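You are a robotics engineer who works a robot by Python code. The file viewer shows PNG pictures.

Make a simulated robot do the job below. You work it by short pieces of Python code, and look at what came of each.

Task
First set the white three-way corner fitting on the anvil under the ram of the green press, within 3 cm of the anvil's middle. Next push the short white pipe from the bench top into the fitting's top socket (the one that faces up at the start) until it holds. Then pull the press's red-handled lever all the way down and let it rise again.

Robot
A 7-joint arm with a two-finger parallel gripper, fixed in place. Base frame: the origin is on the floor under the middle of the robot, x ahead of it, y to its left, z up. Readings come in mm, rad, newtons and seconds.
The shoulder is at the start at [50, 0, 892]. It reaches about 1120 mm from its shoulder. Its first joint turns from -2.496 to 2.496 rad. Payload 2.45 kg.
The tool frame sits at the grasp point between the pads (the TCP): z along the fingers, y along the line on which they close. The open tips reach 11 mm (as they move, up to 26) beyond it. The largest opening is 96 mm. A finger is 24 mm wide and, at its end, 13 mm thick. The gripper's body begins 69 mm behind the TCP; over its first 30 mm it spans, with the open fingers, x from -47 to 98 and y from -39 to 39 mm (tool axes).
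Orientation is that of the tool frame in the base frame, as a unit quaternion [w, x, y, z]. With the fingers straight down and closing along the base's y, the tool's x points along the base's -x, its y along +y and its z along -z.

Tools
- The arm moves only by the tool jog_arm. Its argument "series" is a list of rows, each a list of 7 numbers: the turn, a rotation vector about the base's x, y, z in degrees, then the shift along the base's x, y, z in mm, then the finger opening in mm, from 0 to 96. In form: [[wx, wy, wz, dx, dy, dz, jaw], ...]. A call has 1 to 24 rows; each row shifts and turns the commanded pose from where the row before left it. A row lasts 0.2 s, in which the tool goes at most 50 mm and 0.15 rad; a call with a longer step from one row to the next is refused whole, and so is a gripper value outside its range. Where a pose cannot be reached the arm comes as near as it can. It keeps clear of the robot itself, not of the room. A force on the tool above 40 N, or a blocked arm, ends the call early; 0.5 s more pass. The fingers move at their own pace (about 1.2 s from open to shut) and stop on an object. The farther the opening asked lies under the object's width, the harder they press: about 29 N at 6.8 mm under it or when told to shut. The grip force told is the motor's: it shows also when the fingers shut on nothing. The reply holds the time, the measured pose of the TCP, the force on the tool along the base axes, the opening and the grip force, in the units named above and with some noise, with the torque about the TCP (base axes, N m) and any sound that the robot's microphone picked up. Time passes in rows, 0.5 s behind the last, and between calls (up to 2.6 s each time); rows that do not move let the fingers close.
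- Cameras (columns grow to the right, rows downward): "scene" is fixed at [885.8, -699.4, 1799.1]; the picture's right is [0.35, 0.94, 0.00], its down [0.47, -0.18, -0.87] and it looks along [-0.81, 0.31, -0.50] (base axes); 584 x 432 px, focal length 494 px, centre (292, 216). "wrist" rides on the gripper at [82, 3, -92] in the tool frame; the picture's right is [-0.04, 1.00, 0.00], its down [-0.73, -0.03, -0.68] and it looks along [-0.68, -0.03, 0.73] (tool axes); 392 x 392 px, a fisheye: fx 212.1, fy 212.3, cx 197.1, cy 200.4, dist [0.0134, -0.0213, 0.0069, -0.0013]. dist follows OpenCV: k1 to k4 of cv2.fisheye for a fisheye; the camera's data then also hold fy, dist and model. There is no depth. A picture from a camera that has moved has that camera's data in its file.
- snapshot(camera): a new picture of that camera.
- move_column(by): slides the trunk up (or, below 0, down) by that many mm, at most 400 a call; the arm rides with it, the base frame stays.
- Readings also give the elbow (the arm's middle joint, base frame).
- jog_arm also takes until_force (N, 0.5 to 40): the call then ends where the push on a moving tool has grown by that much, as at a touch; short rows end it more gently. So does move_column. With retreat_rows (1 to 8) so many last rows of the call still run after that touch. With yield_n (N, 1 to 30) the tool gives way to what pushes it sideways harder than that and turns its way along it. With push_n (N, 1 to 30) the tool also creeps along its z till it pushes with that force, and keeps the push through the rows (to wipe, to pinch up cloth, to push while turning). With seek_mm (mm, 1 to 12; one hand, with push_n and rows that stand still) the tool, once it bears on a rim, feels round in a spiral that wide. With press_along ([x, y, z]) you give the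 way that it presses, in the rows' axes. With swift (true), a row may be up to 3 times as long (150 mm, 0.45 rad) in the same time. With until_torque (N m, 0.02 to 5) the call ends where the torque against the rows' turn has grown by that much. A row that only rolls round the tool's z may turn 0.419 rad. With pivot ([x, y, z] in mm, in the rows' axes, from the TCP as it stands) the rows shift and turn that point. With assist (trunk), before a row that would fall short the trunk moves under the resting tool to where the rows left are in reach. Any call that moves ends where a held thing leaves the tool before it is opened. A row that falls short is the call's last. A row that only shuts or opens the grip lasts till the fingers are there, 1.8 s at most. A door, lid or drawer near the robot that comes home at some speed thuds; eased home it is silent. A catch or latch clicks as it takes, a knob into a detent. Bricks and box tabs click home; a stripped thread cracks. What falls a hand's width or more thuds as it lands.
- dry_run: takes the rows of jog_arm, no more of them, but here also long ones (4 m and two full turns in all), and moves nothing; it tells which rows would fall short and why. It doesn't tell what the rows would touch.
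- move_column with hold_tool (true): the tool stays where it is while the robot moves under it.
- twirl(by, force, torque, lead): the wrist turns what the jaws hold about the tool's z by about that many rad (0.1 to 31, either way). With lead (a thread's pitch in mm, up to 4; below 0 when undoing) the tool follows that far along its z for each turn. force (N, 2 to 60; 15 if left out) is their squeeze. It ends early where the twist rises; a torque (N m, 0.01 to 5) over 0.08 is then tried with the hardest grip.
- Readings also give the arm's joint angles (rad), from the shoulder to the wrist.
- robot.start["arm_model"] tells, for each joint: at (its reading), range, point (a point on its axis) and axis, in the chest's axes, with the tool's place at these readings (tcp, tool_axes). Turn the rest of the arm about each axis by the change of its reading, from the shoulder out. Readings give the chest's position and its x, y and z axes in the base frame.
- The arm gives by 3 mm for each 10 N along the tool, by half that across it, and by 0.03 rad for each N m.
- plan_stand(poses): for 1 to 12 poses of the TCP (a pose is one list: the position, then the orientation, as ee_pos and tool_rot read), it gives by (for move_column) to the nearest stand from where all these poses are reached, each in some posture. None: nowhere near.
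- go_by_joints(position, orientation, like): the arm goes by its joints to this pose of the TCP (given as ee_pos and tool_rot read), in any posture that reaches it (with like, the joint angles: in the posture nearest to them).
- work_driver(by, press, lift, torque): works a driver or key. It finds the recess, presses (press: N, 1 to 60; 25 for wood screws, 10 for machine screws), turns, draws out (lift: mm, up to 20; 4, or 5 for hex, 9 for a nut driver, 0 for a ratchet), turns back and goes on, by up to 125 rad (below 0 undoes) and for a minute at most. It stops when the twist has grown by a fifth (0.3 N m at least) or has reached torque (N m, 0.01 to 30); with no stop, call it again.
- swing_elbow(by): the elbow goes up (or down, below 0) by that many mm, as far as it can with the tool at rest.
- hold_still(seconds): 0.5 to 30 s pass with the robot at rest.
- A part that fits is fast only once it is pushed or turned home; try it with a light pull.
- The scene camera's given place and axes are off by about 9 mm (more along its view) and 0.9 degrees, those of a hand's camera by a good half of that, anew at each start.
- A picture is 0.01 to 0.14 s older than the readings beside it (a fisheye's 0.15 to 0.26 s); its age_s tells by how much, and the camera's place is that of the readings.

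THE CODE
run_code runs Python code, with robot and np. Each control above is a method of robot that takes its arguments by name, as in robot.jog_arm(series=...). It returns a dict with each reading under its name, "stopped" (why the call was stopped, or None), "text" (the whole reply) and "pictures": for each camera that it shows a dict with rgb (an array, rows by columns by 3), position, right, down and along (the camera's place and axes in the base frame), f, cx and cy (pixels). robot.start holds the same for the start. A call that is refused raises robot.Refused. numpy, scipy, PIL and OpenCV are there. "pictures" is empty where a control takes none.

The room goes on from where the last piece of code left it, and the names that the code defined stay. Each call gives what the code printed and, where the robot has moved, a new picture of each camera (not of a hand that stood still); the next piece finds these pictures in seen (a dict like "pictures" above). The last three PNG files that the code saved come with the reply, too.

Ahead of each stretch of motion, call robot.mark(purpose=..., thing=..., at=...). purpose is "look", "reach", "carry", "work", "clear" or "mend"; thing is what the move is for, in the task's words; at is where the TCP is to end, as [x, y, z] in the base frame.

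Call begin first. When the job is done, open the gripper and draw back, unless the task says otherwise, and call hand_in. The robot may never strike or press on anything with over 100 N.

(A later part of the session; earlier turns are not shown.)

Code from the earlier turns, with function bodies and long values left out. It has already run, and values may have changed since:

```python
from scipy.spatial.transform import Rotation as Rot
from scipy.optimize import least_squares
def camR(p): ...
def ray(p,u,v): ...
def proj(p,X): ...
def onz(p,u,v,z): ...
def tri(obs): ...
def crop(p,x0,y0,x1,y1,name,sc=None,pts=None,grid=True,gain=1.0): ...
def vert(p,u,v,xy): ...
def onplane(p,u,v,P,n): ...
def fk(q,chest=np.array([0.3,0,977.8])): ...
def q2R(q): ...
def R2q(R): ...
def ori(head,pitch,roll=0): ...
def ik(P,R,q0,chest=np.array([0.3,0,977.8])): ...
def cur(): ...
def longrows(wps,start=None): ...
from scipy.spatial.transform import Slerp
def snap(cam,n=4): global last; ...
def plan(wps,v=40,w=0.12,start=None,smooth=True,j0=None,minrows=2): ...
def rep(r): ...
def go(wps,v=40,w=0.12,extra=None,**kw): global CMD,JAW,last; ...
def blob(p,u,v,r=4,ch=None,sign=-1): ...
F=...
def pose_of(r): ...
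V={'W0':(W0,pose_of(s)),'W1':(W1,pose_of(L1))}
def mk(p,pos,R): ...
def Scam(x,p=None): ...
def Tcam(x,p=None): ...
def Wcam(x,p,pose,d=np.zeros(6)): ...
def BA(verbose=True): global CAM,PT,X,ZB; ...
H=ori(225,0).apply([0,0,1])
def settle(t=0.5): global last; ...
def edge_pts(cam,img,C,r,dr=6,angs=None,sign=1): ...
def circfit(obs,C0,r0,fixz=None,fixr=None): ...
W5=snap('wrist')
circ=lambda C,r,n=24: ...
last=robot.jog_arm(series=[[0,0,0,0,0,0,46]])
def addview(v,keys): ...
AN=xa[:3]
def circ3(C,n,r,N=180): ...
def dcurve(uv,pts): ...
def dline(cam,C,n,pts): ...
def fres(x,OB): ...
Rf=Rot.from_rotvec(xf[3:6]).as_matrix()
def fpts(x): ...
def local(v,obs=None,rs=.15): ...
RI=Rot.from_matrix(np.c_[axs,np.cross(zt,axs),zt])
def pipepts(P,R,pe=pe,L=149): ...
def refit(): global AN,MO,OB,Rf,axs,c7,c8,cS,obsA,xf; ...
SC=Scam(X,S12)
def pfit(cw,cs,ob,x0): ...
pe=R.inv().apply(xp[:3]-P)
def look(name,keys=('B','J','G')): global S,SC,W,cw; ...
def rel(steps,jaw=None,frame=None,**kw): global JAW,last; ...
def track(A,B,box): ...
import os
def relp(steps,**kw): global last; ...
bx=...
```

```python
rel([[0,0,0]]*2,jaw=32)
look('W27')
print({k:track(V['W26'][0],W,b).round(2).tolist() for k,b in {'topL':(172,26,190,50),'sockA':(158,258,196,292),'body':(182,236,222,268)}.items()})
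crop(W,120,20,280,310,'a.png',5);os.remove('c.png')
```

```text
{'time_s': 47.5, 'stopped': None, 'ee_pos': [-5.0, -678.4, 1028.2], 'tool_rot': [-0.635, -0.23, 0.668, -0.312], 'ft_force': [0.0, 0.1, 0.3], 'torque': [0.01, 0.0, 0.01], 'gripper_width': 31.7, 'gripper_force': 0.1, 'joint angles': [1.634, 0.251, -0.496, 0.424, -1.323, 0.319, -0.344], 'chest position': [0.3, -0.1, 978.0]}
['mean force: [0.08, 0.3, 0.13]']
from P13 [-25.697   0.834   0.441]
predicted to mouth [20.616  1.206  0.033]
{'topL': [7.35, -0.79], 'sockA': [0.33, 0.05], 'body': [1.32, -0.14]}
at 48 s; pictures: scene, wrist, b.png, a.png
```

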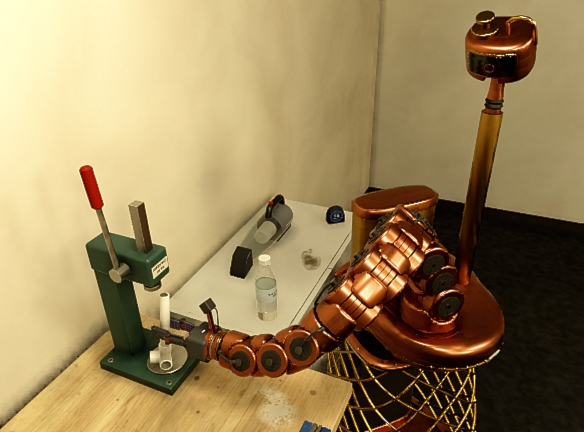

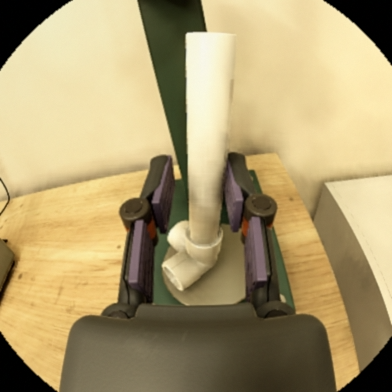

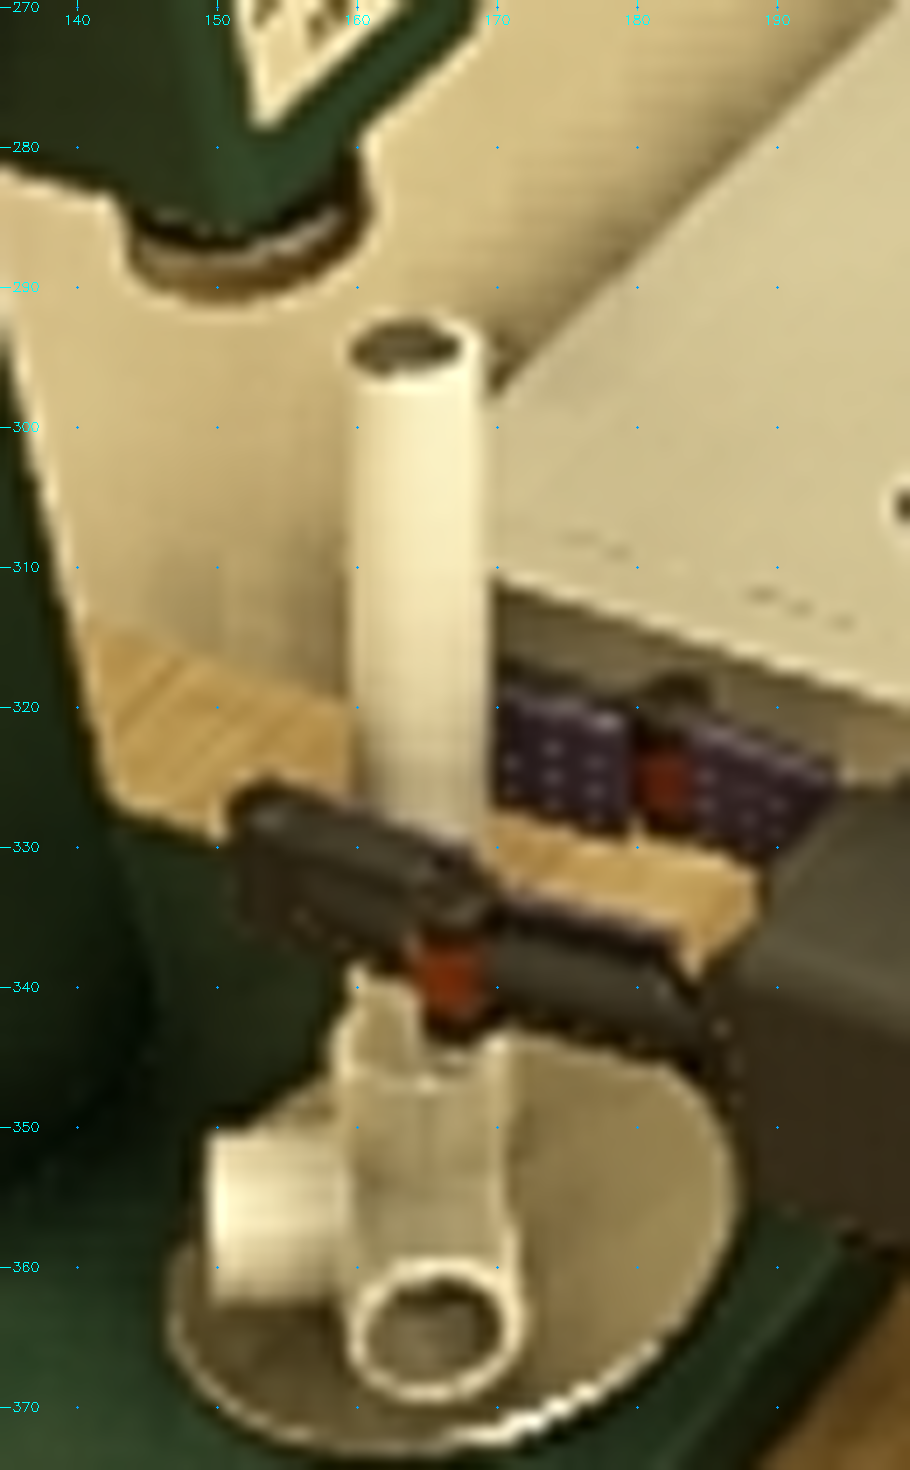

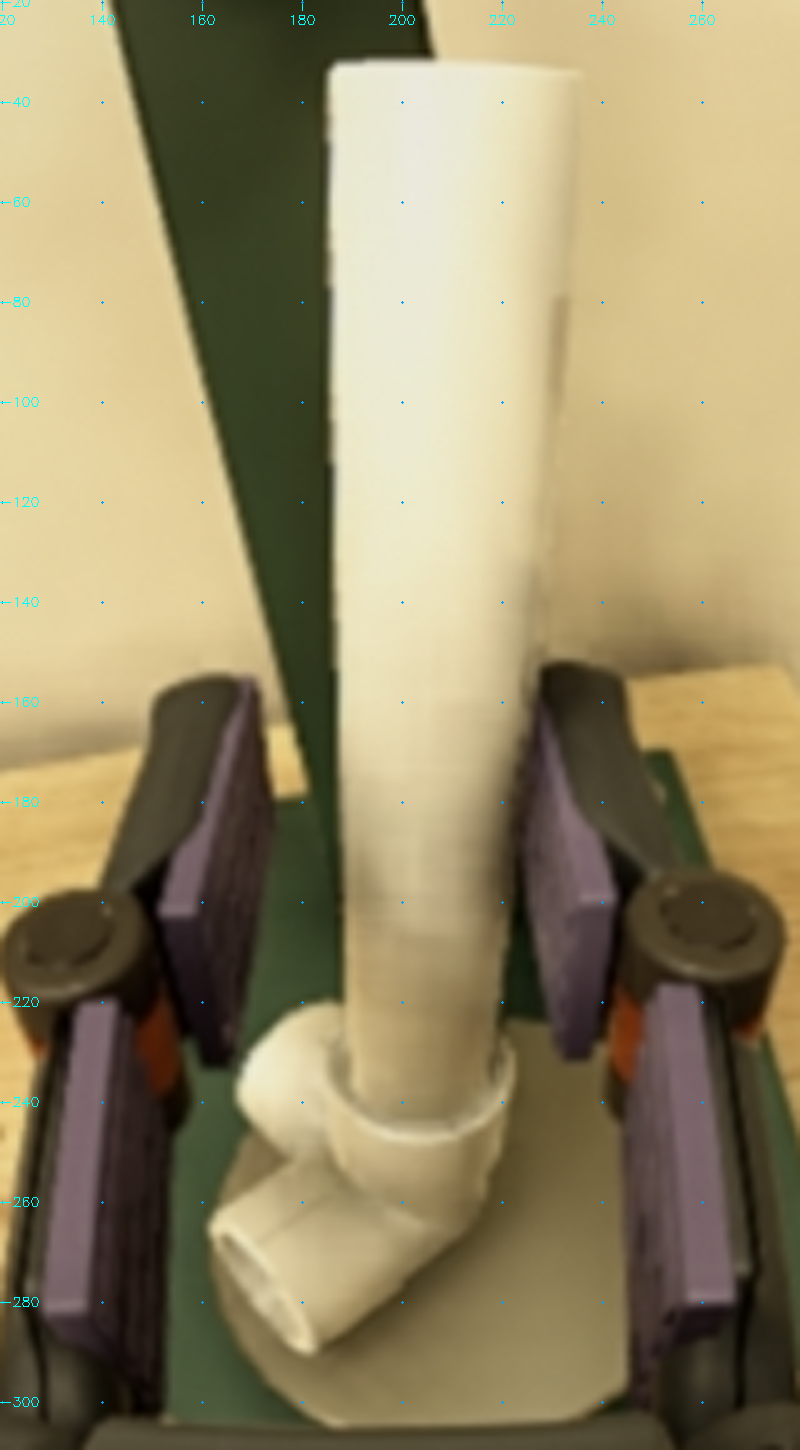

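```python
Yd=np.array([-H[1]*-1,-H[0],0])*-1;Yd=ori(225,0).apply([0,1,0]);B3=np.array([H,Yd,[0,0,1.]]);print(B3)
zp=ZB+24
for v,pts in {'W5':[(173.5,89),(195,89),(216.5,87.5)],'W8':[(178,87),(196,87.5),(214.5,85.5)],'W2':[(122.5,12.3),(143,7.8)]}.items():
    print(v,[(B3@(onz(CAM[v],*uv,zp)-AN)).round(1) for uv in pts])
print('S',[(B3@(onz(CAM['S'],*uv,zp)-AN)).round(1) for uv in[(132,355),(145.5,343),(114.5,349)]])
print('bolts',[(B3@(PT[k]-AN)).round(1) for k in('b1','b2','b3','b4')])
bt,e=tri([(CAM['S'],264.5,258),(CAM['W1'],346,20)]);bb,e2_=tri([(CAM['S'],267.5,315),(CAM['W1'],308,72),(CAM['W2'],319,104)]);print('bottle',bt,e,bb,e2_)
P,R=cur();piv=P+R.apply(pe)
wps=[(piv+Rot.from_rotvec([0,0,np.radians(a)]).apply(P-piv)+[0,0,4]+H*20*a/90,Rot.from_rotvec([0,0,np.radians(a)])*R,0) for a in range(5,95,5)]
print(robot.dry_run(series=longrows(wps))['text'])
for cz in (977.8,850,750):
    q=np.array(last['joint angles']);ch=np.array([.3,0,cz])
    for i,(p,r,j) in enumerate(wps):
        q,e=ik(p,r,q,ch)
        if i%2: print(cz,5*i+5,q,round(e,1),fk(q,ch)[2][[3,5]].round().tolist())
crop(V['W23'][0],130,0,250,120,'a.png',10,gain=1.6);crop(W5,140,0,260,110,'b.png',10,gain=2.5)
```

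```text
[[-0.707 -0.707  0.   ]
 [-0.707  0.707  0.   ]
 [ 0.     0.     1.   ]]
W5 [array([ 84.7, -24.7,  -6.9]), array([82.3,  0.1, -6.9]), array([83.5, 24.8, -6.9])]
W8 [array([ 83.7, -23.9,  -6.9]), array([80.9,  0.1, -6.9]), array([83.8, 24.6, -6.9])]
W2 [array([ 87.6, -23.6,  -6.9]), array([88.7, 18.7, -6.9])]
S [array([ 88.3, -21.1,  -6.9]), array([84.1, 24.3, -6.9]), array([141.4, -22.3,  -6.9])]
bolts [array([-44.7, -54.9,  -4.4]), array([-45. ,  54.9,  -4.1]), array([125.7, -54.9,  -4.7]), array([122.3,  54.4,  -1.7])]
bottle [-212.6   -381.007 1004.983] [0.4377848485893815, 0.43778484858955125] [-210.077 -383.033  801.984] [2.8919988228041915, 2.430865745400243, 0.49244675286543194]
would fall short: row 12, 13, 14, 15, 16, 17, 18 (row 12: joint 3, 5 at its end (1 is at the shoulder); short by 3.0 mm and 0.07 rad; another posture of the arm reaches the last pose; with assist the robot looks for a place from which the rows are in reach)
977.8 10 [ 1.747  0.317 -0.537  0.412 -1.601  0.339 -0.073] 0.0 [[204.0, -325.0, 1168.0], [111.0, -506.0, 1032.0]]
977.8 20 [ 1.841  0.302 -0.596  0.473 -1.959  0.336  0.374] 0.0 [[190.0, -319.0, 1164.0], [74.0, -489.0, 1032.0]]
977.8 30 [ 1.944  0.286 -0.621  0.51  -2.302  0.379  0.681] 0.0 [[164.0, -323.0, 1169.0], [35.0, -478.0, 1032.0]]
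977.8 40 [ 2.065  0.272 -0.628  0.518 -2.58   0.433  0.82 ] 0.0 [[127.0, -331.0, 1177.0], [-6.0, -474.0, 1032.0]]
977.8 50 [ 2.21   0.26  -0.628  0.502 -2.84   0.476  0.865] 0.0 [[80.0, -337.0, 1185.0], [-48.0, -478.0, 1032.0]]
977.8 60 [ 2.236  0.272 -0.628  0.499 -2.862  0.517  0.844] 37.7 [[70.0, -339.0, 1177.0], [-55.0, -475.0, 1016.0]]
977.8 70 [ 2.233  0.28  -0.628  0.505 -2.862  0.555  0.848] 80.3 [[70.0, -340.0, 1171.0], [-55.0, -468.0, 1005.0]]
977.8 80 [ 2.221  0.284 -0.628  0.515 -2.862  0.593  0.87 ] 123.4 [[74.0, -341.0, 1168.0], [-54.0, -461.0, 999.0]]
977.8 90 [ 2.206  0.286 -0.628  0.525 -2.862  0.629  0.905] 166.3 [[78.0, -341.0, 1167.0], [-53.0, -454.0, 995.0]]
850 10 [ 1.715  0.227 -0.52   0.415 -1.516  0.265 -0.256] 0.0 [[213.0, -300.0, 1116.0], [111.0, -506.0, 1032.0]]
850 20 [ 1.832  0.201 -0.594  0.496 -2.14   0.255  0.5  ] 0.1 [[199.0, -294.0, 1110.0], [74.0, -489.0, 1032.0]]
850 30 [ 1.925  0.179 -0.583  0.534 -2.589  0.323  0.854] 0.0 [[171.0, -300.0, 1128.0], [35.0, -478.0, 1032.0]]
850 40 [ 2.052  0.164 -0.586  0.535 -2.862  0.386  1.006] 0.0 [[136.0, -306.0, 1137.0], [-6.0, -474.0, 1032.0]]
850 50 [ 2.139  0.173 -0.628  0.523 -2.862  0.44   1.053] 27.5 [[118.0, -312.0, 1115.0], [-30.0, -476.0, 1010.0]]
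850 60 [ 2.176  0.19  -0.628  0.519 -2.862  0.494  1.038] 59.9 [[103.0, -319.0, 1104.0], [-45.0, -476.0, 989.0]]
850 70 [ 2.198  0.203 -0.628  0.518 -2.862  0.542  1.041] 94.9 [[93.0, -324.0, 1096.0], [-55.0, -474.0, 972.0]]
850 80 [ 2.209  0.212 -0.628  0.52  -2.862  0.586  1.063] 131.4 [[88.0, -327.0, 1090.0], [-61.0, -471.0, 961.0]]
850 90 [ 2.216  0.218 -0.628  0.523 -2.862  0.628  1.102] 168.7 [[85.0, -328.0, 1086.0], [-66.0, -467.0, 953.0]]
750 10 [ 1.689  0.173 -0.443  0.372 -1.339  0.238 -0.688] 0.0 [[201.0, -284.0, 1081.0], [111.0, -506.0, 1032.0]]
750 20 [ 1.806  0.144 -0.494  0.486 -2.27   0.211  0.377] 0.1 [[187.0, -278.0, 1084.0], [74.0, -489.0, 1032.0]]
750 30 [ 1.896  0.123 -0.443  0.525 -2.818  0.282  0.744] 0.0 [[149.0, -279.0, 1115.0], [35.0, -478.0, 1032.0]]
750 40 [ 2.101  0.103 -0.628  0.5   -2.862  0.318  1.115] 32.5 [[145.0, -283.0, 1055.0], [11.0, -480.0, 1003.0]]
750 50 [ 2.144  0.121 -0.628  0.502 -2.862  0.391  1.119] 59.2 [[128.0, -294.0, 1045.0], [-14.0, -481.0, 981.0]]
750 60 [ 2.185  0.137 -0.628  0.501 -2.862  0.454  1.128] 87.0 [[112.0, -303.0, 1036.0], [-35.0, -482.0, 960.0]]
750 70 [ 2.218  0.15  -0.628  0.499 -2.862  0.51   1.149] 116.5 [[99.0, -309.0, 1028.0], [-51.0, -482.0, 944.0]]
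750 80 [ 2.242  0.16  -0.628  0.499 -2.862  0.56   1.187] 147.4 [[89.0, -313.0, 1023.0], [-63.0, -482.0, 931.0]]
750 90 [ 2.262  0.167 -0.628  0.498 -2.862  0.606  1.242] 179.1 [[81.0, -316.0, 1019.0], [-73.0, -480.0, 923.0]]
at 48 s; pictures: scene, wrist, a.png, b.png
```

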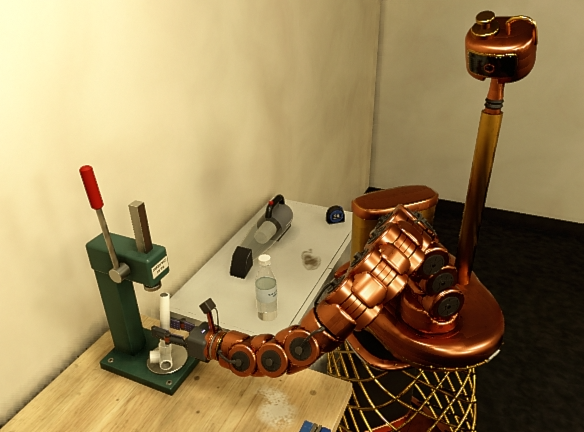

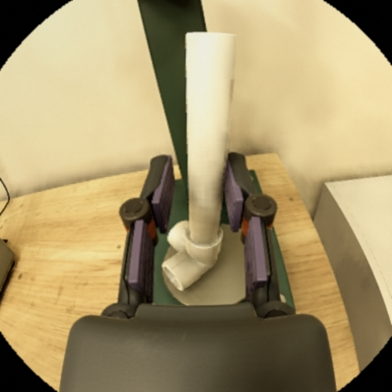

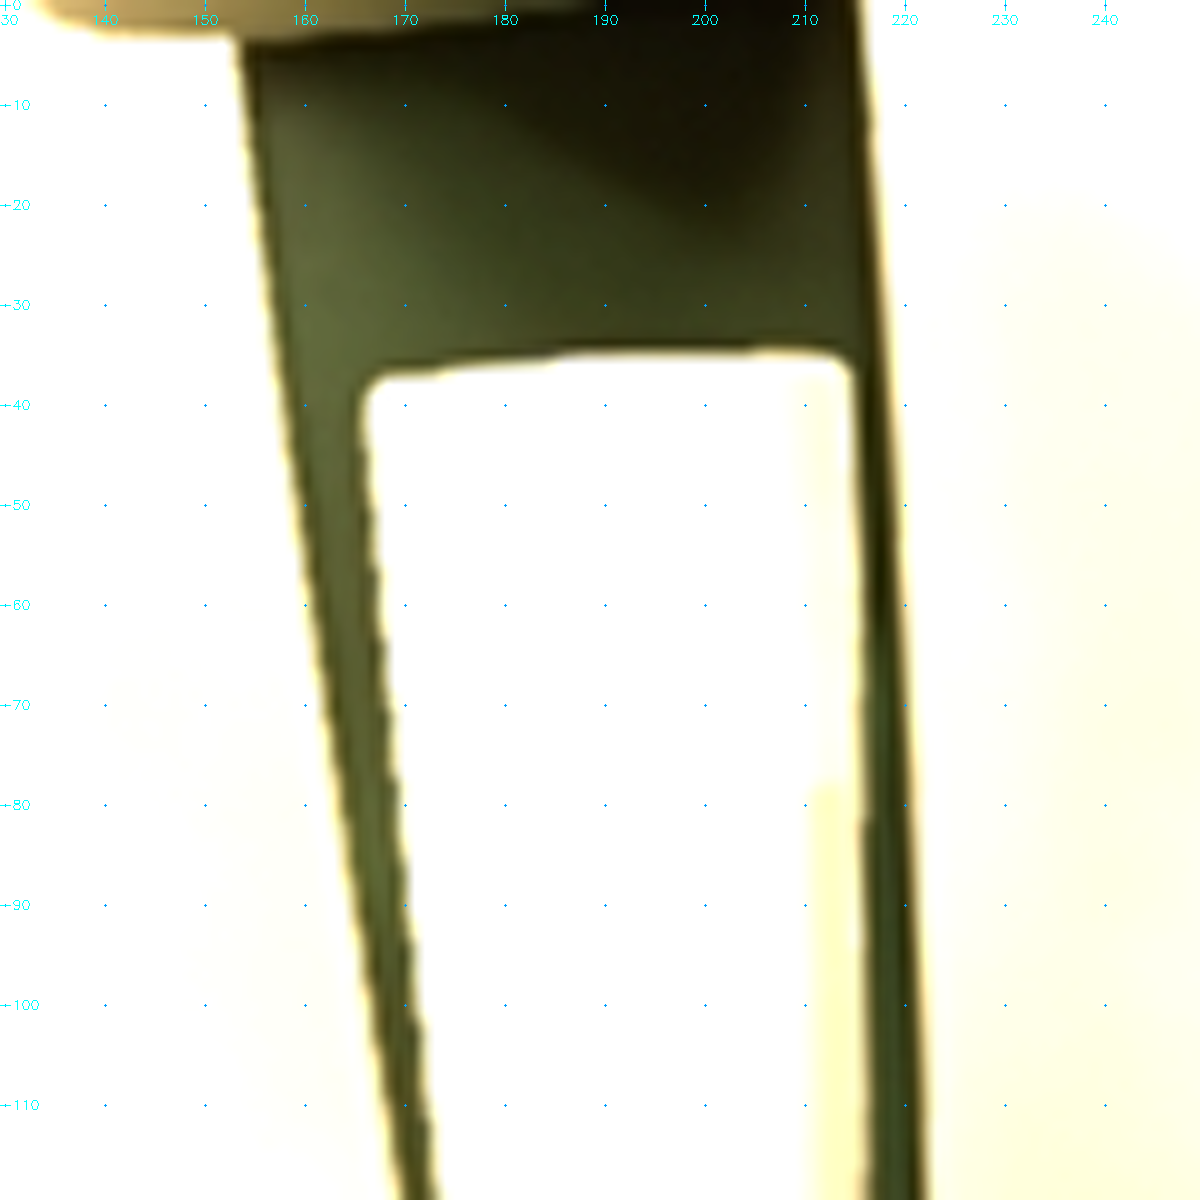

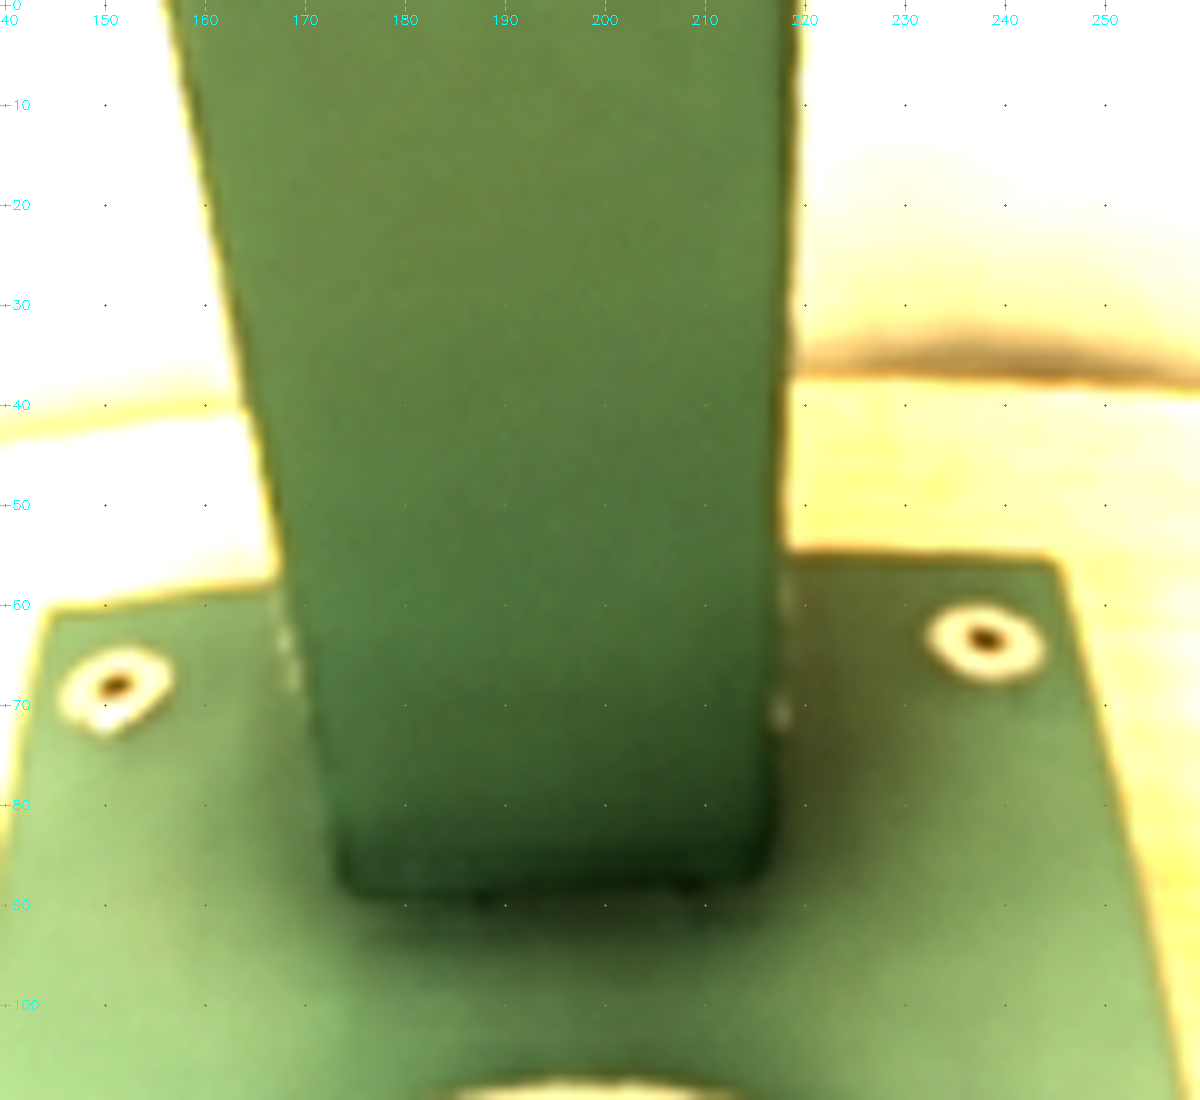

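```python
robot.mark(purpose='mend',thing='short white pipe (grip again, the pair does not stand alone)',at=cur()[0].round().tolist())
rel([[0,0,0]]*2,jaw=0)
look('W28')
crop(W,120,20,280,310,'a.png',5);os.remove('c.png')
def target(beta,hub=(19,-2),face=81.,Rat=None,hubt=None):
    hubw=AN+hub[0]*H+hub[1]*Yd+[0,0,13.5]
    def build(x):
        a3=np.sin(x[0])*H+np.sin(x[1])*Yd;a3[2]=np.sqrt(1-a3@a3)
        b=np.radians(beta);e=0.089;a2=np.sqrt(1-e*e)*(-np.cos(b)*Yd-np.sin(b)*H)+[0,0,e];return a2,a3
    def f(x):
        a2,a3=build(x);return [100*a2@a3,hub[0]+164.8*(a3@H)+10.65*np.sqrt(1-(a3@H)**2)-face]
    x=least_squares(f,[.3,0]).x;a2,a3=build(x);Ra=Rot.from_matrix(np.c_[np.cross(-a2,a3),-a2,a3])
    Rt=Ra*Rat.inv();return hubw-Rt.apply(hubt),Rt,np.degrees(x),hubw
Rat=RI.inv()*Rot.from_matrix(Rf);hubt=pe-[14.8,0,0]
P,R=cur()
for beta in(0,5,10,15,20):
    Pt,Rt,ang,hubw=target(beta,Rat=Rat,hubt=hubt);sl=Slerp([0,1],Rot.concatenate([R,Rt]));h0=P+R.apply(hubt)
    wps=[(h0+(hubw-h0)*t-sl(t).apply(hubt)+[0,0,3],sl(t),0) for t in np.linspace(0,1,13)[1:]]
    print(beta,ang,'finger corner',B3@(Pt+Rt.apply([12,27,25])-AN),robot.dry_run(series=longrows(wps))['text'])
    for cz in(977.8,1060):
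        q=np.array(last['joint angles'])
        for p,r,j in wps: q,e=ik(p,r,q,np.array([.3,0,cz]))
        print('   ',cz,q,round(e,1),fk(q,np.array([.3,0,cz]))[2][[3,5]].round().tolist())
```

```text
{'time_s': 48.7, 'stopped': None, 'ee_pos': [-5.0, -678.6, 1028.0], 'tool_rot': [-0.635, -0.23, 0.669, -0.311], 'ft_force': [-0.5, 0.1, 0.0], 'torque': [0.02, 0.01, 0.02], 'gripper_width': 20.9, 'gripper_force': 29.3, 'joint angles': [1.634, 0.251, -0.496, 0.424, -1.323, 0.319, -0.346], 'chest position': [0.3, -0.1, 978.0]}
['mean force: [0.02, 0.28, 0.28]']
from P13 [-25.912   0.719   0.583]
predicted to mouth [20.86   1.246 -0.016]
0 [18.353  4.846] finger corner [74.588 16.594 98.726] would fall short: row 11, 12 (row 11: joint 3, 5 at its end (1 is at the shoulder); short by 6.0 mm and 0.087 rad; another posture of the arm reaches the last pose; with assist the robot looks for a place from which the rows are in reach)
    977.8 [ 2.232  0.255 -0.628  0.479 -2.862  0.408  1.019] 31.8 [[73.0, -336.0, 1189.0], [-44.0, -493.0, 1043.0]]
    1060 [ 2.319  0.318 -0.628  0.443 -2.862  0.41   0.846] 18.8 [[37.0, -344.0, 1226.0], [-52.0, -494.0, 1055.0]]
5 [18.353  3.292] finger corner [75.436 11.759 99.086] would fall short: row 10, 11, 12 (row 10: joint 3, 5 at its end (1 is at the shoulder); short by 5.0 mm and 0.07 rad; another posture of the arm reaches the last pose; with assist the robot looks for a place from which the rows are in reach)
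    977.8 [ 2.237  0.262 -0.628  0.48  -2.862  0.432  0.995] 49.6 [[71.0, -338.0, 1184.0], [-46.0, -491.0, 1033.0]]
    1060 [ 2.313  0.322 -0.628  0.446 -2.862  0.428  0.826] 39.5 [[39.0, -345.0, 1223.0], [-50.0, -491.0, 1049.0]]
10 [18.353  1.751] finger corner [76.074  6.87  99.309] would fall short: row 9, 10, 11, 12 (row 9: joint 3, 5 at its end (1 is at the shoulder); short by 3.0 mm and 0.052 rad; another posture of the arm reaches the last pose; with assist the robot looks for a place from which the rows are in reach)
    977.8 [ 2.237  0.267 -0.628  0.482 -2.862  0.454  0.979] 68.4 [[70.0, -339.0, 1180.0], [-46.0, -488.0, 1026.0]]
    1060 [ 2.303  0.325 -0.628  0.452 -2.862  0.447  0.817] 60.7 [[43.0, -345.0, 1221.0], [-47.0, -487.0, 1044.0]]
15 [18.353  0.196] finger corner [76.497  1.905 99.396] would fall short: row 9, 10, 11, 12 (row 9: joint 3, 5 at its end (1 is at the shoulder); short by 6.0 mm and 0.105 rad; another posture of the arm reaches the last pose; with assist the robot looks for a place from which the rows are in reach)
    977.8 [ 2.232  0.272 -0.628  0.486 -2.862  0.475  0.972] 88.1 [[71.0, -339.0, 1177.0], [-46.0, -484.0, 1019.0]]
    1060 [ 2.289  0.326 -0.628  0.459 -2.862  0.466  0.816] 82.3 [[47.0, -345.0, 1220.0], [-44.0, -483.0, 1041.0]]
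20 [18.353 -1.397] finger corner [76.7   -3.156 99.341] would fall short: row 8, 9, 10, 11, 12 (row 8: joint 3, 5 at its end (1 is at the shoulder); short by 3.0 mm and 0.052 rad; another posture of the arm reaches the last pose; with assist the robot looks for a place from which the rows are in reach)
    977.8 [ 2.225  0.275 -0.628  0.492 -2.862  0.495  0.971] 108.4 [[73.0, -339.0, 1175.0], [-45.0, -480.0, 1014.0]]
    1060 [ 2.272  0.327 -0.628  0.468 -2.862  0.484  0.822] 104.3 [[53.0, -345.0, 1220.0], [-41.0, -478.0, 1038.0]]
at 49 s; pictures: scene, wrist, b.png, a.png
```

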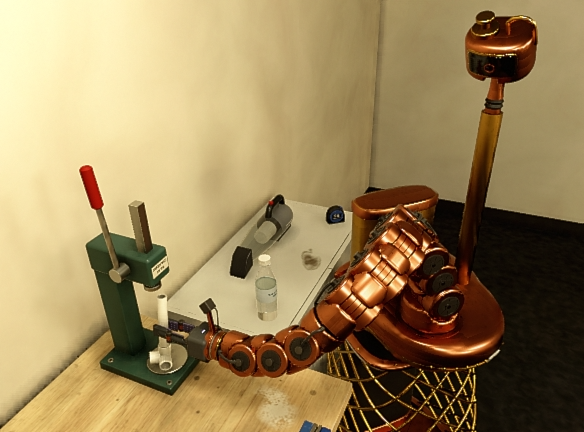

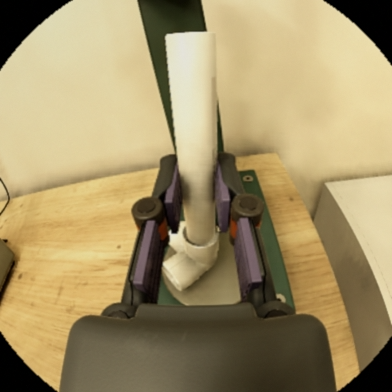

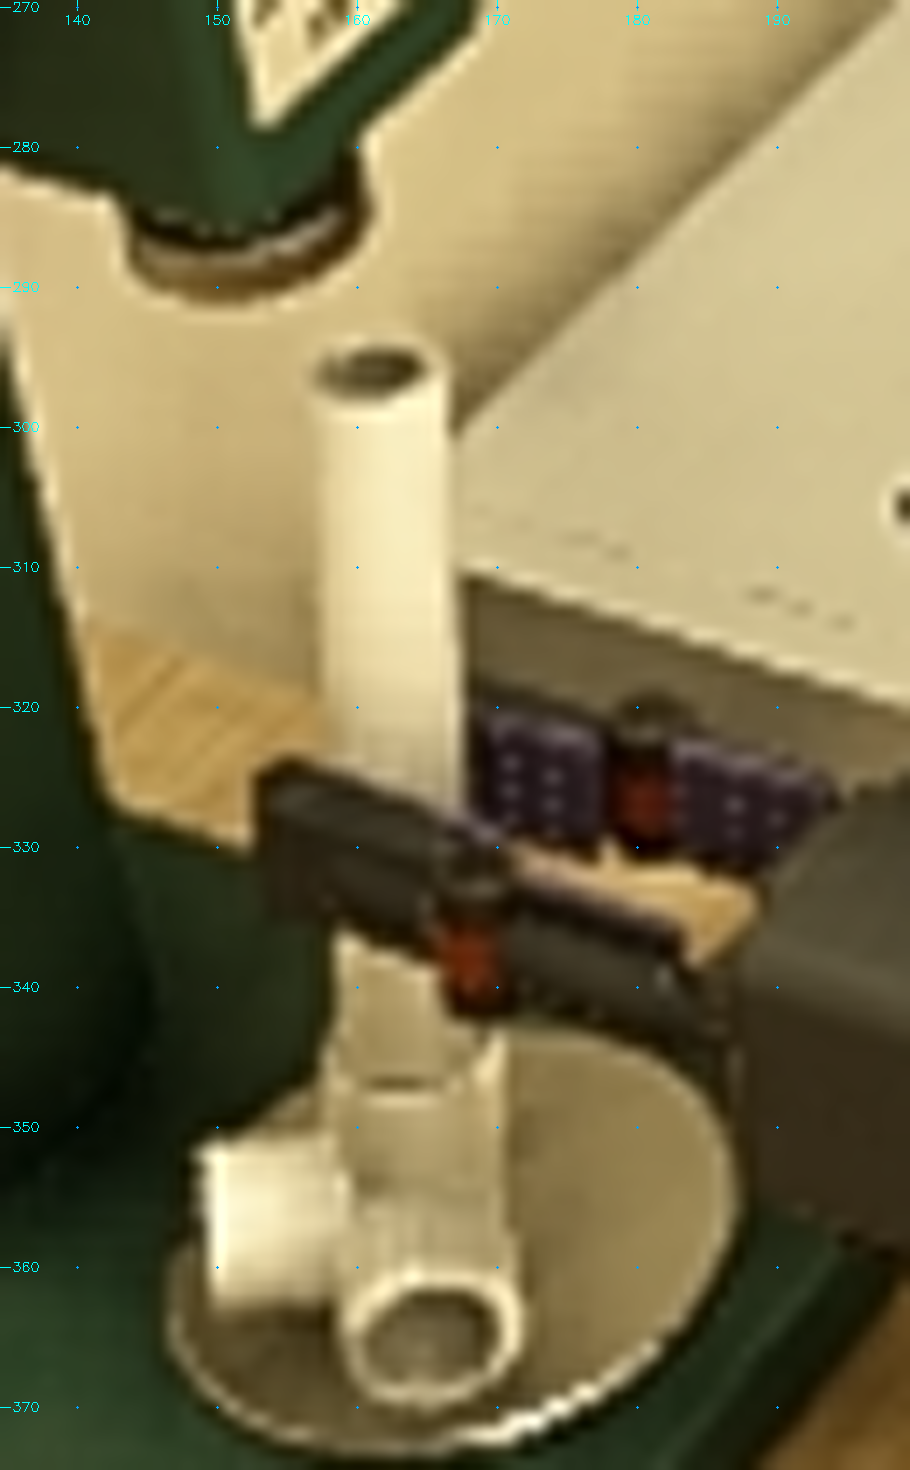

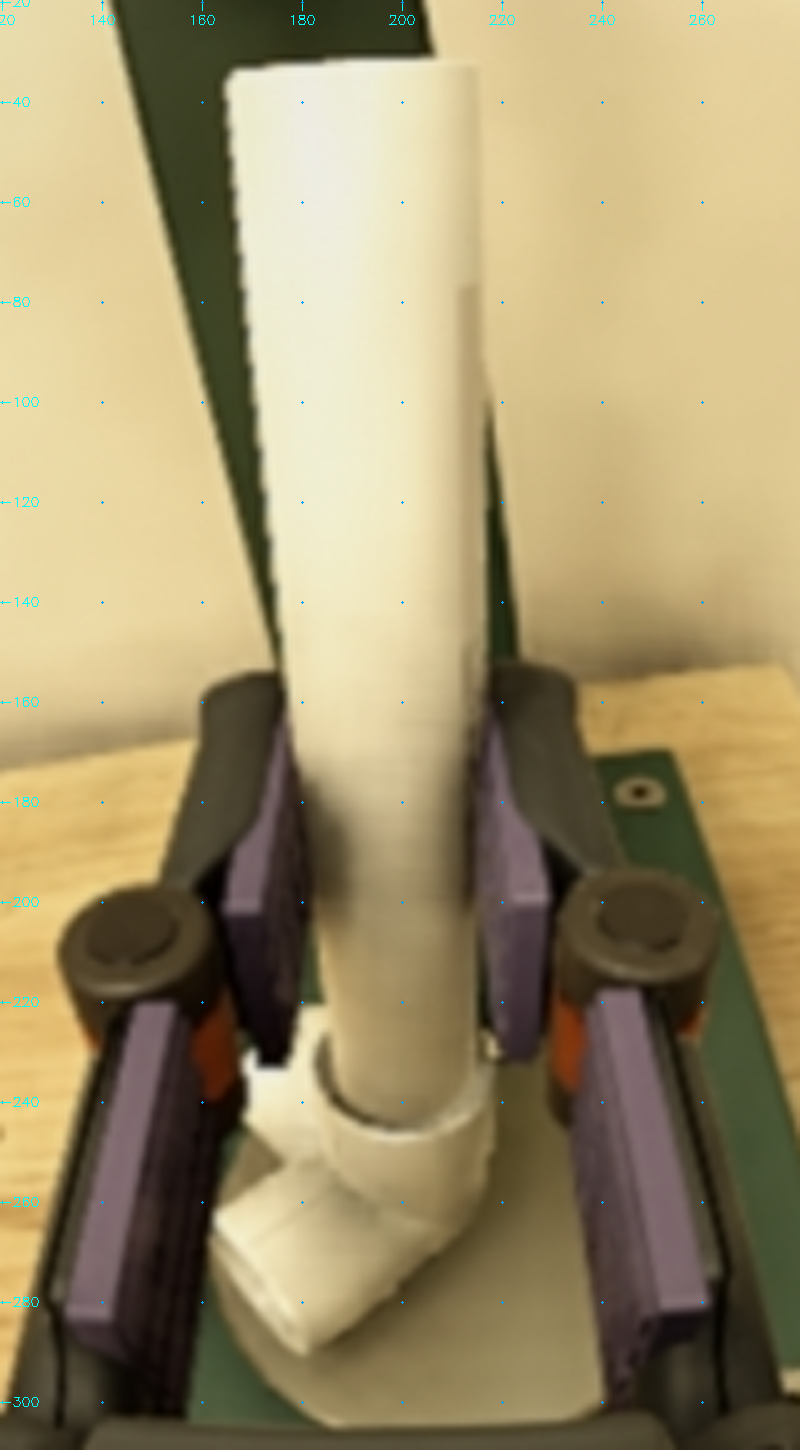

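```python
P,R=cur();W28=V['W28'][0]
for k,r_ in(('G',2.8),('J',3.2)): F[k]['W28']=blob(W28,*proj(cw,PT[k])[0],r_)
F['b4']['W28']=blob(W28,247.3,177.8,2)
d,r=local('W28');print(d,r.round(1));c28=Wcam(X,*V['W28'],d)
xp,r=pfit(c28,SC,[(c28,'s',[(164.9,38),(166.7,60),(168.4,80),(170.3,100),(172.3,120),(174.5,140),(216.5,110),(216.7,140)]),(c28,'c',[(190,32.5)]),(SC,'s',[(166.4,297),(167.4,320),(158.3,338),(157.3,318)]),(SC,'c',[(161,295.8)])],np.r_[P+R.apply(pe),P+R.apply(pe+[150,0,0])])
a3=xp[3:]-xp[:3];a3/=np.linalg.norm(a3);print(r.round(1),'axis in tool',R.inv().apply(a3),'top',R.inv().apply(xp[3:]-P),'hub',B3@(xp[3:]-164.8*a3-AN))
topw=xp[3:].copy();hub0=P+R.apply(hubt+[1.3,0,0]);a3=(topw-hub0)/np.linalg.norm(topw-hub0);print('hub0',B3@(hub0-AN),np.linalg.norm(topw-hub0),R.inv().apply(a3))
Ra0=Rot.align_vectors([a3,Rf[:,0]],[[0,0,1],[1,0,0]],weights=[1e3,1])[0]
cp=P+R.apply([11.5,0,14])
for pu in(12,18,24):
    Ru=R*Rot.from_rotvec([0,np.radians(pu),0]);Pu=cp-Ru.apply([11.5,0,14])
    Rat=Ru.inv()*Ra0;ht=Ru.inv().apply(hub0-Pu)
    for beta in(10,15,20,25):
        Pt,Rt,ang,hubw=target(beta,hub=(19,0),Rat=Rat,hubt=ht);sl=Slerp([0,1],Rot.concatenate([Ru,Rt]))
        wps=[(Pu,Ru,0)]+[(hub0+(hubw-hub0)*t-sl(t).apply(ht)+[0,0,3],sl(t),0) for t in np.linspace(0,1,13)[1:]]+[(Pt-Rt.apply([0,0,25]),Rt,0)]
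        q=np.array(last['joint angles'])
        for p,r,j in wps[:-1]: q,e=ik(p,r,q)
        print(pu,beta,Ru.apply([0,0,1])[2].round(2),Rt.apply([0,0,1]).round(2),q,round(e,1),robot.dry_run(series=longrows(wps))['text'][:130])
```

```text
[ 0.246  0.634 -0.883  0.016  0.009 -0.003] [ 0.2  0.1  0.4  0.3 -0.5 -0.3  0.1  0.2 -0.3  0.1  0.1 -0. ]
[ 0.   0.   0.   0.   0.   0.   0.   0.   0.  -0.   0.   0.   0.  -0.  -0.   0.1] axis in tool [ 1.     0.009 -0.028] top [79.375  0.702 11.868] hub [-0.249 -7.059 14.864]
hub0 [-0.07  -6.205 13.831] 165.7184713869399 [ 1.     0.003 -0.029]
12 10 0.21 [ 0.21 -0.98  0.03] [ 2.319  0.287 -0.628  0.453 -2.862  0.478  0.926] 30.8 would fall short: row 13, 14 (row 13: joint 3, 5 at its end (1 is at the shoulder); short by 4.0 mm and 0.087 rad; another posture
12 15 0.21 [ 0.29 -0.96  0.04] [ 2.31   0.29  -0.628  0.458 -2.862  0.497  0.931] 51.8 would fall short: row 12, 13, 14 (row 12: joint 3, 5 at its end (1 is at the shoulder); short by 4.0 mm and 0.07 rad; another post
12 20 0.21 [ 0.37 -0.93  0.04] [ 2.298  0.291 -0.628  0.464 -2.862  0.515  0.943] 73.0 would fall short: row 12, 13, 14 (row 12: joint 3, 5 at its end (1 is at the shoulder); short by 7.0 mm and 0.14 rad; another post
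12 25 0.21 [ 0.45 -0.89  0.03] [ 2.284  0.292 -0.628  0.471 -2.862  0.534  0.961] 94.6 would fall short: row 11, 12, 13, 14 (row 11: joint 3, 5 at its end (1 is at the shoulder); short by 5.0 mm and 0.105 rad; another
18 10 0.31 [ 0.18 -0.98  0.13] [ 2.375  0.305 -0.628  0.427 -2.862  0.488  0.866] 13.0 every row is in reach
18 15 0.31 [ 0.26 -0.96  0.14] [ 2.359  0.305 -0.628  0.435 -2.862  0.506  0.885] 34.5 would fall short: row 13, 14 (row 13: joint 3, 5 at its end (1 is at the shoulder); short by 4.0 mm and 0.052 rad; another posture
18 20 0.31 [ 0.34 -0.93  0.14] [ 2.343  0.305 -0.628  0.444 -2.862  0.524  0.909] 56.0 would fall short: row 13, 14 (row 13: joint 3, 5 at its end (1 is at the shoulder); short by 7.0 mm and 0.14 rad; another posture 
18 25 0.31 [ 0.42 -0.9   0.13] [ 2.326  0.304 -0.628  0.452 -2.862  0.542  0.937] 77.5 would fall short: row 12, 13, 14 (row 12: joint 3, 5 at its end (1 is at the shoulder); short by 6.0 mm and 0.122 rad; another pos
24 10 0.4 [ 0.14 -0.96  0.23] [ 2.44   0.334 -0.628  0.391 -2.862  0.495  0.77 ] 0.1 every row is in reach
24 15 0.4 [ 0.23 -0.95  0.23] [ 2.414  0.327 -0.628  0.406 -2.862  0.514  0.816] 21.1 every row is in reach
24 20 0.4 [ 0.31 -0.92  0.23] [ 2.391  0.322 -0.628  0.419 -2.862  0.531  0.859] 42.1 would fall short: row 13, 14 (row 13: joint 3, 5 at its end (1 is at the shoulder); short by 4.0 mm and 0.07 rad; another posture 
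24 25 0.4 [ 0.39 -0.89  0.23] [ 2.369  0.318 -0.628  0.43  -2.862  0.548  0.901] 63.1 would fall short: row 13, 14 (row 13: joint 3, 5 at its end (1 is at the shoulder); short by 7.0 mm and 0.14 rad; another posture
at 49 s; pictures: scene, wrist
```

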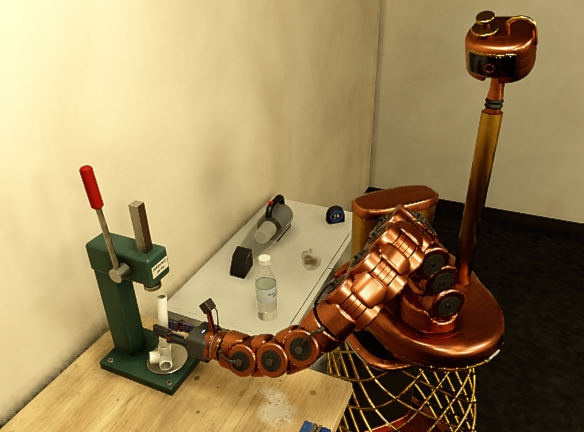

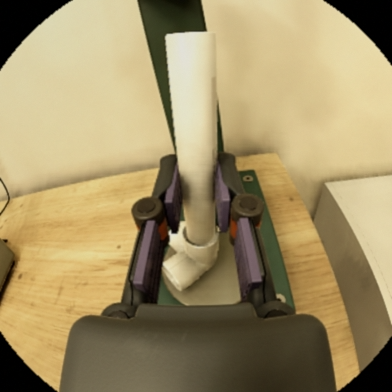

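```python
for uvw in[(42.5,200.5),(57,201),(44,217)]:
    print('vise',tri([(CAM['S'],305.5,420),(CAM['W1'],*uvw)]))
print('vise jaw',tri([(CAM['S'],314,423),(CAM['W1'],44.5,217)]),tri([(CAM['W9'],372,263),(CAM['W1'],44.5,217)]))
def armpts(P,R,q,ch=np.array([.3,0,977.8])):
    z=R.apply([0,0,1]);q0=np.array(q,float);q0[5]=0;z0=fk(q0,ch)[1][:,2]
    ax=np.cross(z,z0);ang=np.arccos(np.clip(z@z0,-1,1));ax/=max(np.linalg.norm(ax),1e-9)
    pts=[P-152*z]
    for k,L in((1,76),(2,76),(3,100),(3,100)): pts.append(pts[-1]-L*Rot.from_rotvec(ax*ang*k/3).apply(z))
    return np.array(pts)
print(proj(SC,armpts(P,R,last['joint angles'])).round())
yaw0=np.degrees(np.arctan2(Rf[1,0],Rf[0,0]))
Rup=Rot.from_rotvec(np.radians(1.5)*H)*Rot.from_rotvec([0,0,np.radians(-2.7)])
Rat=R.inv()*Ra0;ht=R.inv().apply(hub0-P)
hub1=hub0-1.4*Yd+[0,0,1.2];Ra_=Rup*Rat.inv();Pa_=hub1-Ra_.apply(ht)
for yw in(-30,-35):
    Ry=Rot.from_rotvec(np.radians(yw)*Rup.apply([0,0,1]));Rb_=Ry*Ra_;Pb_=hub1+Ry.apply(Pa_-hub1)
    q,e=ik(Pb_,Rb_,np.array(last['joint angles']));print(yw,q,e,armpts(Pb_,Rb_,q).round().tolist())
    Rat2=Rb_.inv()*Rup
    for beta in(15,20,25):
        Pt,Rt,ang,hubw=target(beta,hub=(19,1),Rat=Rat2,hubt=ht);sl=Slerp([0,1],Rot.concatenate([Rb_,Rt]))
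        wps=[(Pa_,Ra_,0),(Pb_,Rb_,0)]+[(hub1+(hubw-hub1)*t-sl(t).apply(ht)+[0,0,3],sl(t),0) for t in np.linspace(0,1,13)[1:]]+[(Pt-Rt.apply([0,0,25]),Rt,0)]
        print(yw,beta,robot.dry_run(series=longrows(wps))['text'][:130])
for p,r,j in wps[2::2]: print([(B3@(p+r.apply(c_)-AN)).round().tolist() for c_ in([92,-11,-84],[106,-11,-108])])
```

```text
vise (array([ 333.316, -479.615, 1022.56 ]), [1.437292404183626, 1.4372924041837436])
vise (array([ 324.507, -473.678, 1007.767]), [0.9364271486803429, 0.936427148680472])
vise (array([ 340.201, -472.749, 1023.467]), [7.839468777400046, 7.839468777400102])
vise jaw (array([ 344.81 , -466.262, 1021.061]), [0.23333219509678987, 0.23333219509672065]) (array([ 346.344, -463.392, 1010.29 ]), [8.753517910356482, 8.753517910356495])
[[225. 346.]
 [257. 345.]
 [287. 333.]
 [320. 301.]
 [355. 268.]]
-30 [ 1.34   0.464 -0.114  0.067 -1.47   0.577 -1.449] 11.534472121189472 [[150.0, -654.0, 1037.0], [200.0, -597.0, 1044.0], [211.0, -522.0, 1052.0], [167.0, -433.0, 1061.0], [124.0, -343.0, 1071.0]]
-30 15 would fall short: row 14, 15 (row 14: joint 5 at its end (1 is at the shoulder); short by 3.0 mm and 0.07 rad; another posture of 
-30 20 would fall short: row 13, 14, 15 (row 13: joint 5 at its end (1 is at the shoulder); short by 2.0 mm and 0.052 rad; another postur
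-30 25 would fall short: row 13, 14, 15 (row 13: joint 5 at its end (1 is at the shoulder); short by 5.0 mm and 0.122 rad; another postur
-35 [ 1.335  0.463 -0.11   0.065 -1.461  0.595 -1.454] 27.439731424764815 [[154.0, -668.0, 1037.0], [207.0, -614.0, 1044.0], [219.0, -540.0, 1052.0], [176.0, -450.0, 1060.0], [133.0, -360.0, 1069.0]]
-35 15 every row is in reach
-35 20 would fall short: row 14, 15 (row 14: joint 5 at its end (1 is at the shoulder); short by 4.0 mm and 0.07 rad; another posture of 
-35 25 would fall short: row 14, 15 (row 14: joint 5 at its end (1 is at the shoulder); short by 6.0 mm and 0.157 rad; another posture of
[[-71.0, -57.0, 203.0], [-92.0, -67.0, 219.0]]
[[-68.0, -35.0, 207.0], [-89.0, -41.0, 224.0]]
[[-59.0, -15.0, 211.0], [-80.0, -16.0, 229.0]]
[[-47.0, 5.0, 214.0], [-67.0, 8.0, 233.0]]
[[-31.0, 21.0, 216.0], [-49.0, 30.0, 235.0]]
[[-12.0, 35.0, 217.0], [-26.0, 47.0, 237.0]]
[[-19.0, 56.0, 221.0], [-32.0, 70.0, 242.0]]
at 49 s; pictures: scene, wrist
```

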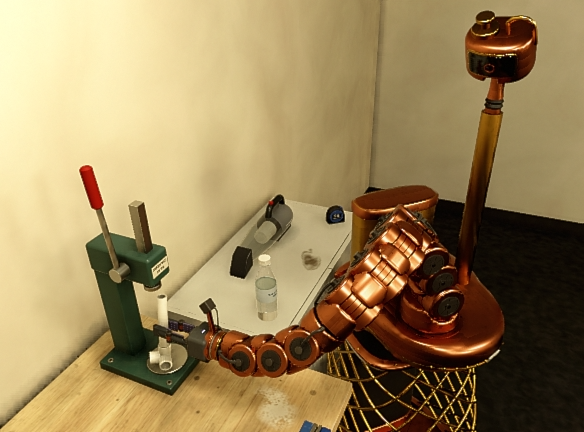

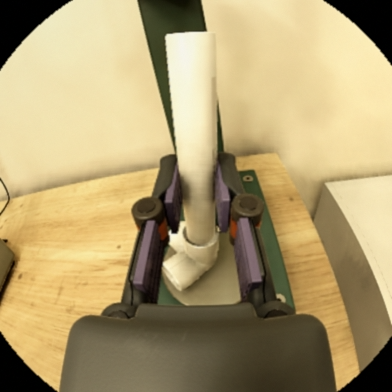

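```python
cpl=np.array([11.5,0,14.])
def regrip(yw,pu):
    cpw=Pa_+Ra_.apply(cpl);Ry=Rot.from_rotvec(np.radians(yw)*Rup.apply([0,0,1]))
    Rb=Ry*Ra_*Rot.from_rotvec([0,np.radians(pu),0]);return cpw-Rb.apply(cpl),Rb
def leanpath(Pb,Rb,Rat2,ht2,beta,hub,n=12,lift=3):
    Pt,Rt,ang,hubw=target(beta,hub=hub,Rat=Rat2,hubt=ht2);A0=Rb*Rat2;A1=Rt*Rat2;h0=Pb+Rb.apply(ht2)
    def st(A):
        a=A.apply([0,0,1]);v=np.cross([0,0,1],a);sw=v/np.linalg.norm(v)*np.arccos(a[2]);return sw,(Rot.from_rotvec(sw).inv()*A).as_rotvec()[2]
    (s0,t0),(s1,t1)=st(A0),st(A1);out=[]
    for t in np.linspace(0,1,n+1)[1:]:
        u_=t**2;v_=1-(1-t)**1.4;Rr=Rot.from_rotvec(s0+(s1-s0)*u_)*Rot.from_rotvec([0,0,t0+(t1-t0)*v_])*Rat2.inv()
        out.append((h0+(hubw-h0)*t-Rr.apply(ht2)+[0,0,lift],Rr,0))
    return out,Pt,Rt
camc=np.array([[x_,y_,z_] for x_,z_ in((92,-82),(108,-104),(90,-126)) for y_ in(-11,17)])
def headgap(p,r):
    c_=(p+r.apply(camc)-AN)@B3.T
    d1=np.linalg.norm(np.c_[np.maximum(-33-c_[:,0],0),np.maximum(abs(c_[:,1])-33,0),np.maximum(238-c_[:,2],0)],axis=1)
    d2=np.hypot(np.maximum(np.hypot(c_[:,0],c_[:,1])-20,0),np.maximum(213-c_[:,2],0));return round(min(d1.min(),d2.min()))
for yw,pu in((-25,10),(-30,10),(-25,13),(-30,13)):
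    Pb_,Rb_=regrip(yw,pu);Rat2=Rb_.inv()*Rup;ht2=Rb_.inv().apply(hub1-Pb_)
    for beta in(20,25,30):
        lp,Pt,Rt=leanpath(Pb_,Rb_,Rat2,ht2,beta,(19,2))
        wps=[(Pa_,Ra_,0),(Pb_,Rb_,0)]+lp+[(Pt-Rt.apply([0,0,25]),Rt,0)]
        print(yw,pu,beta,min(headgap(p,r) for p,r,j in wps),(B3@(Pt+Rt.apply([12,28,25])-AN)).round(),robot.dry_run(series=longrows(wps))['text'][:120])
```

```text
-25 10 20 46 [ 76.  12. 100.] every row is in reach
-25 10 25 47 [ 77.   7. 100.] would fall short: row 14, 15 (row 14: joint 3, 5 at its end (1 is at the shoulder); short by 7.0 mm and 0.07 rad; anothe
-25 10 30 48 [ 78.   2. 100.] would fall short: row 13, 14, 15 (row 13: joint 3, 5 at its end (1 is at the shoulder); short by 6.0 mm and 0.07 rad; an
-30 10 20 39 [ 75.  14. 101.] every row is in reach
-30 10 25 40 [ 76.   9. 100.] would fall short: row 15 (row 15: joint 3, 5 at its end (1 is at the shoulder); short by 10.0 mm and 0.017 rad; another 
-30 10 30 41 [ 77.   4. 100.] would fall short: row 14, 15 (row 14: joint 3, 5 at its end (1 is at the shoulder); short by 9.0 mm and 0.087 rad; anoth
-25 13 20 50 [ 76.  12. 101.] every row is in reach
-25 13 25 51 [ 77.   7. 101.] every row is in reach
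-25 13 30 52 [ 78.   2. 100.] would fall short: row 14, 15 (row 14: joint 3, 5 at its end (1 is at the shoulder); short by 9.0 mm and 0.087 rad; anoth
-30 13 20 44 [ 75.  14. 101.] every row is in reach
-30 13 25 45 [ 76.   9. 101.] every row is in reach
-30 13 30 45 [ 77.   4. 101.] would fall short: row 14, 15 (row 14: joint 3, 5 at its end (1 is at the shoulder); short by 4.0 mm and 0.035 rad; anoth
at 49 s; pictures: scene, wrist
```

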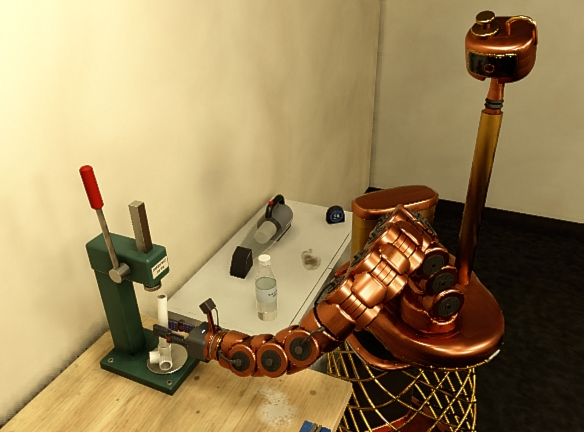

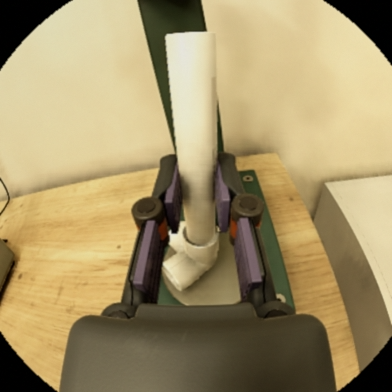

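```python
CMD=cur();JAW=0
Pb_,Rb_=regrip(-27,13);Pb_=Pb_+Rb_.apply([0,0,3])
robot.mark(purpose='mend',thing='short white pipe (shift the grip so the pair can be turned toward the column)',at=Pb_.round().tolist())
go([(Pa_+[0,0,0.5],Ra_,0)],w=.05,extra=[[0,0,0,0,0,0,0],[0,0,0,0,0,0,25.5],[0,0,0,0,0,0,25.5]])
look('W29');crop(W,120,20,280,310,'a.png',5);os.remove('c.png')
```

```text
{'time_s': 50.6, 'stopped': None, 'ee_pos': [-0.6, -688.7, 1030.3], 'tool_rot': [-0.638, -0.268, 0.667, -0.276], 'ft_force': [-0.2, -1.2, -1.0], 'torque': [0.02, -0.03, -0.02], 'gripper_width': 25.2, 'gripper_force': 0.2, 'joint angles': [1.618, 0.251, -0.459, 0.417, -1.346, 0.316, -0.489], 'chest position': [0.3, -0.1, 978.0]}
['mean force: [0.07, 0.19, -0.14]']
rows 8 err [-0.969 -1.268 -0.453] [ 0.077 -0.297  0.087]
predicted to mouth [19.375  6.498 -2.303]
at 51 s; pictures: scene, wrist, b.png, a.png
```

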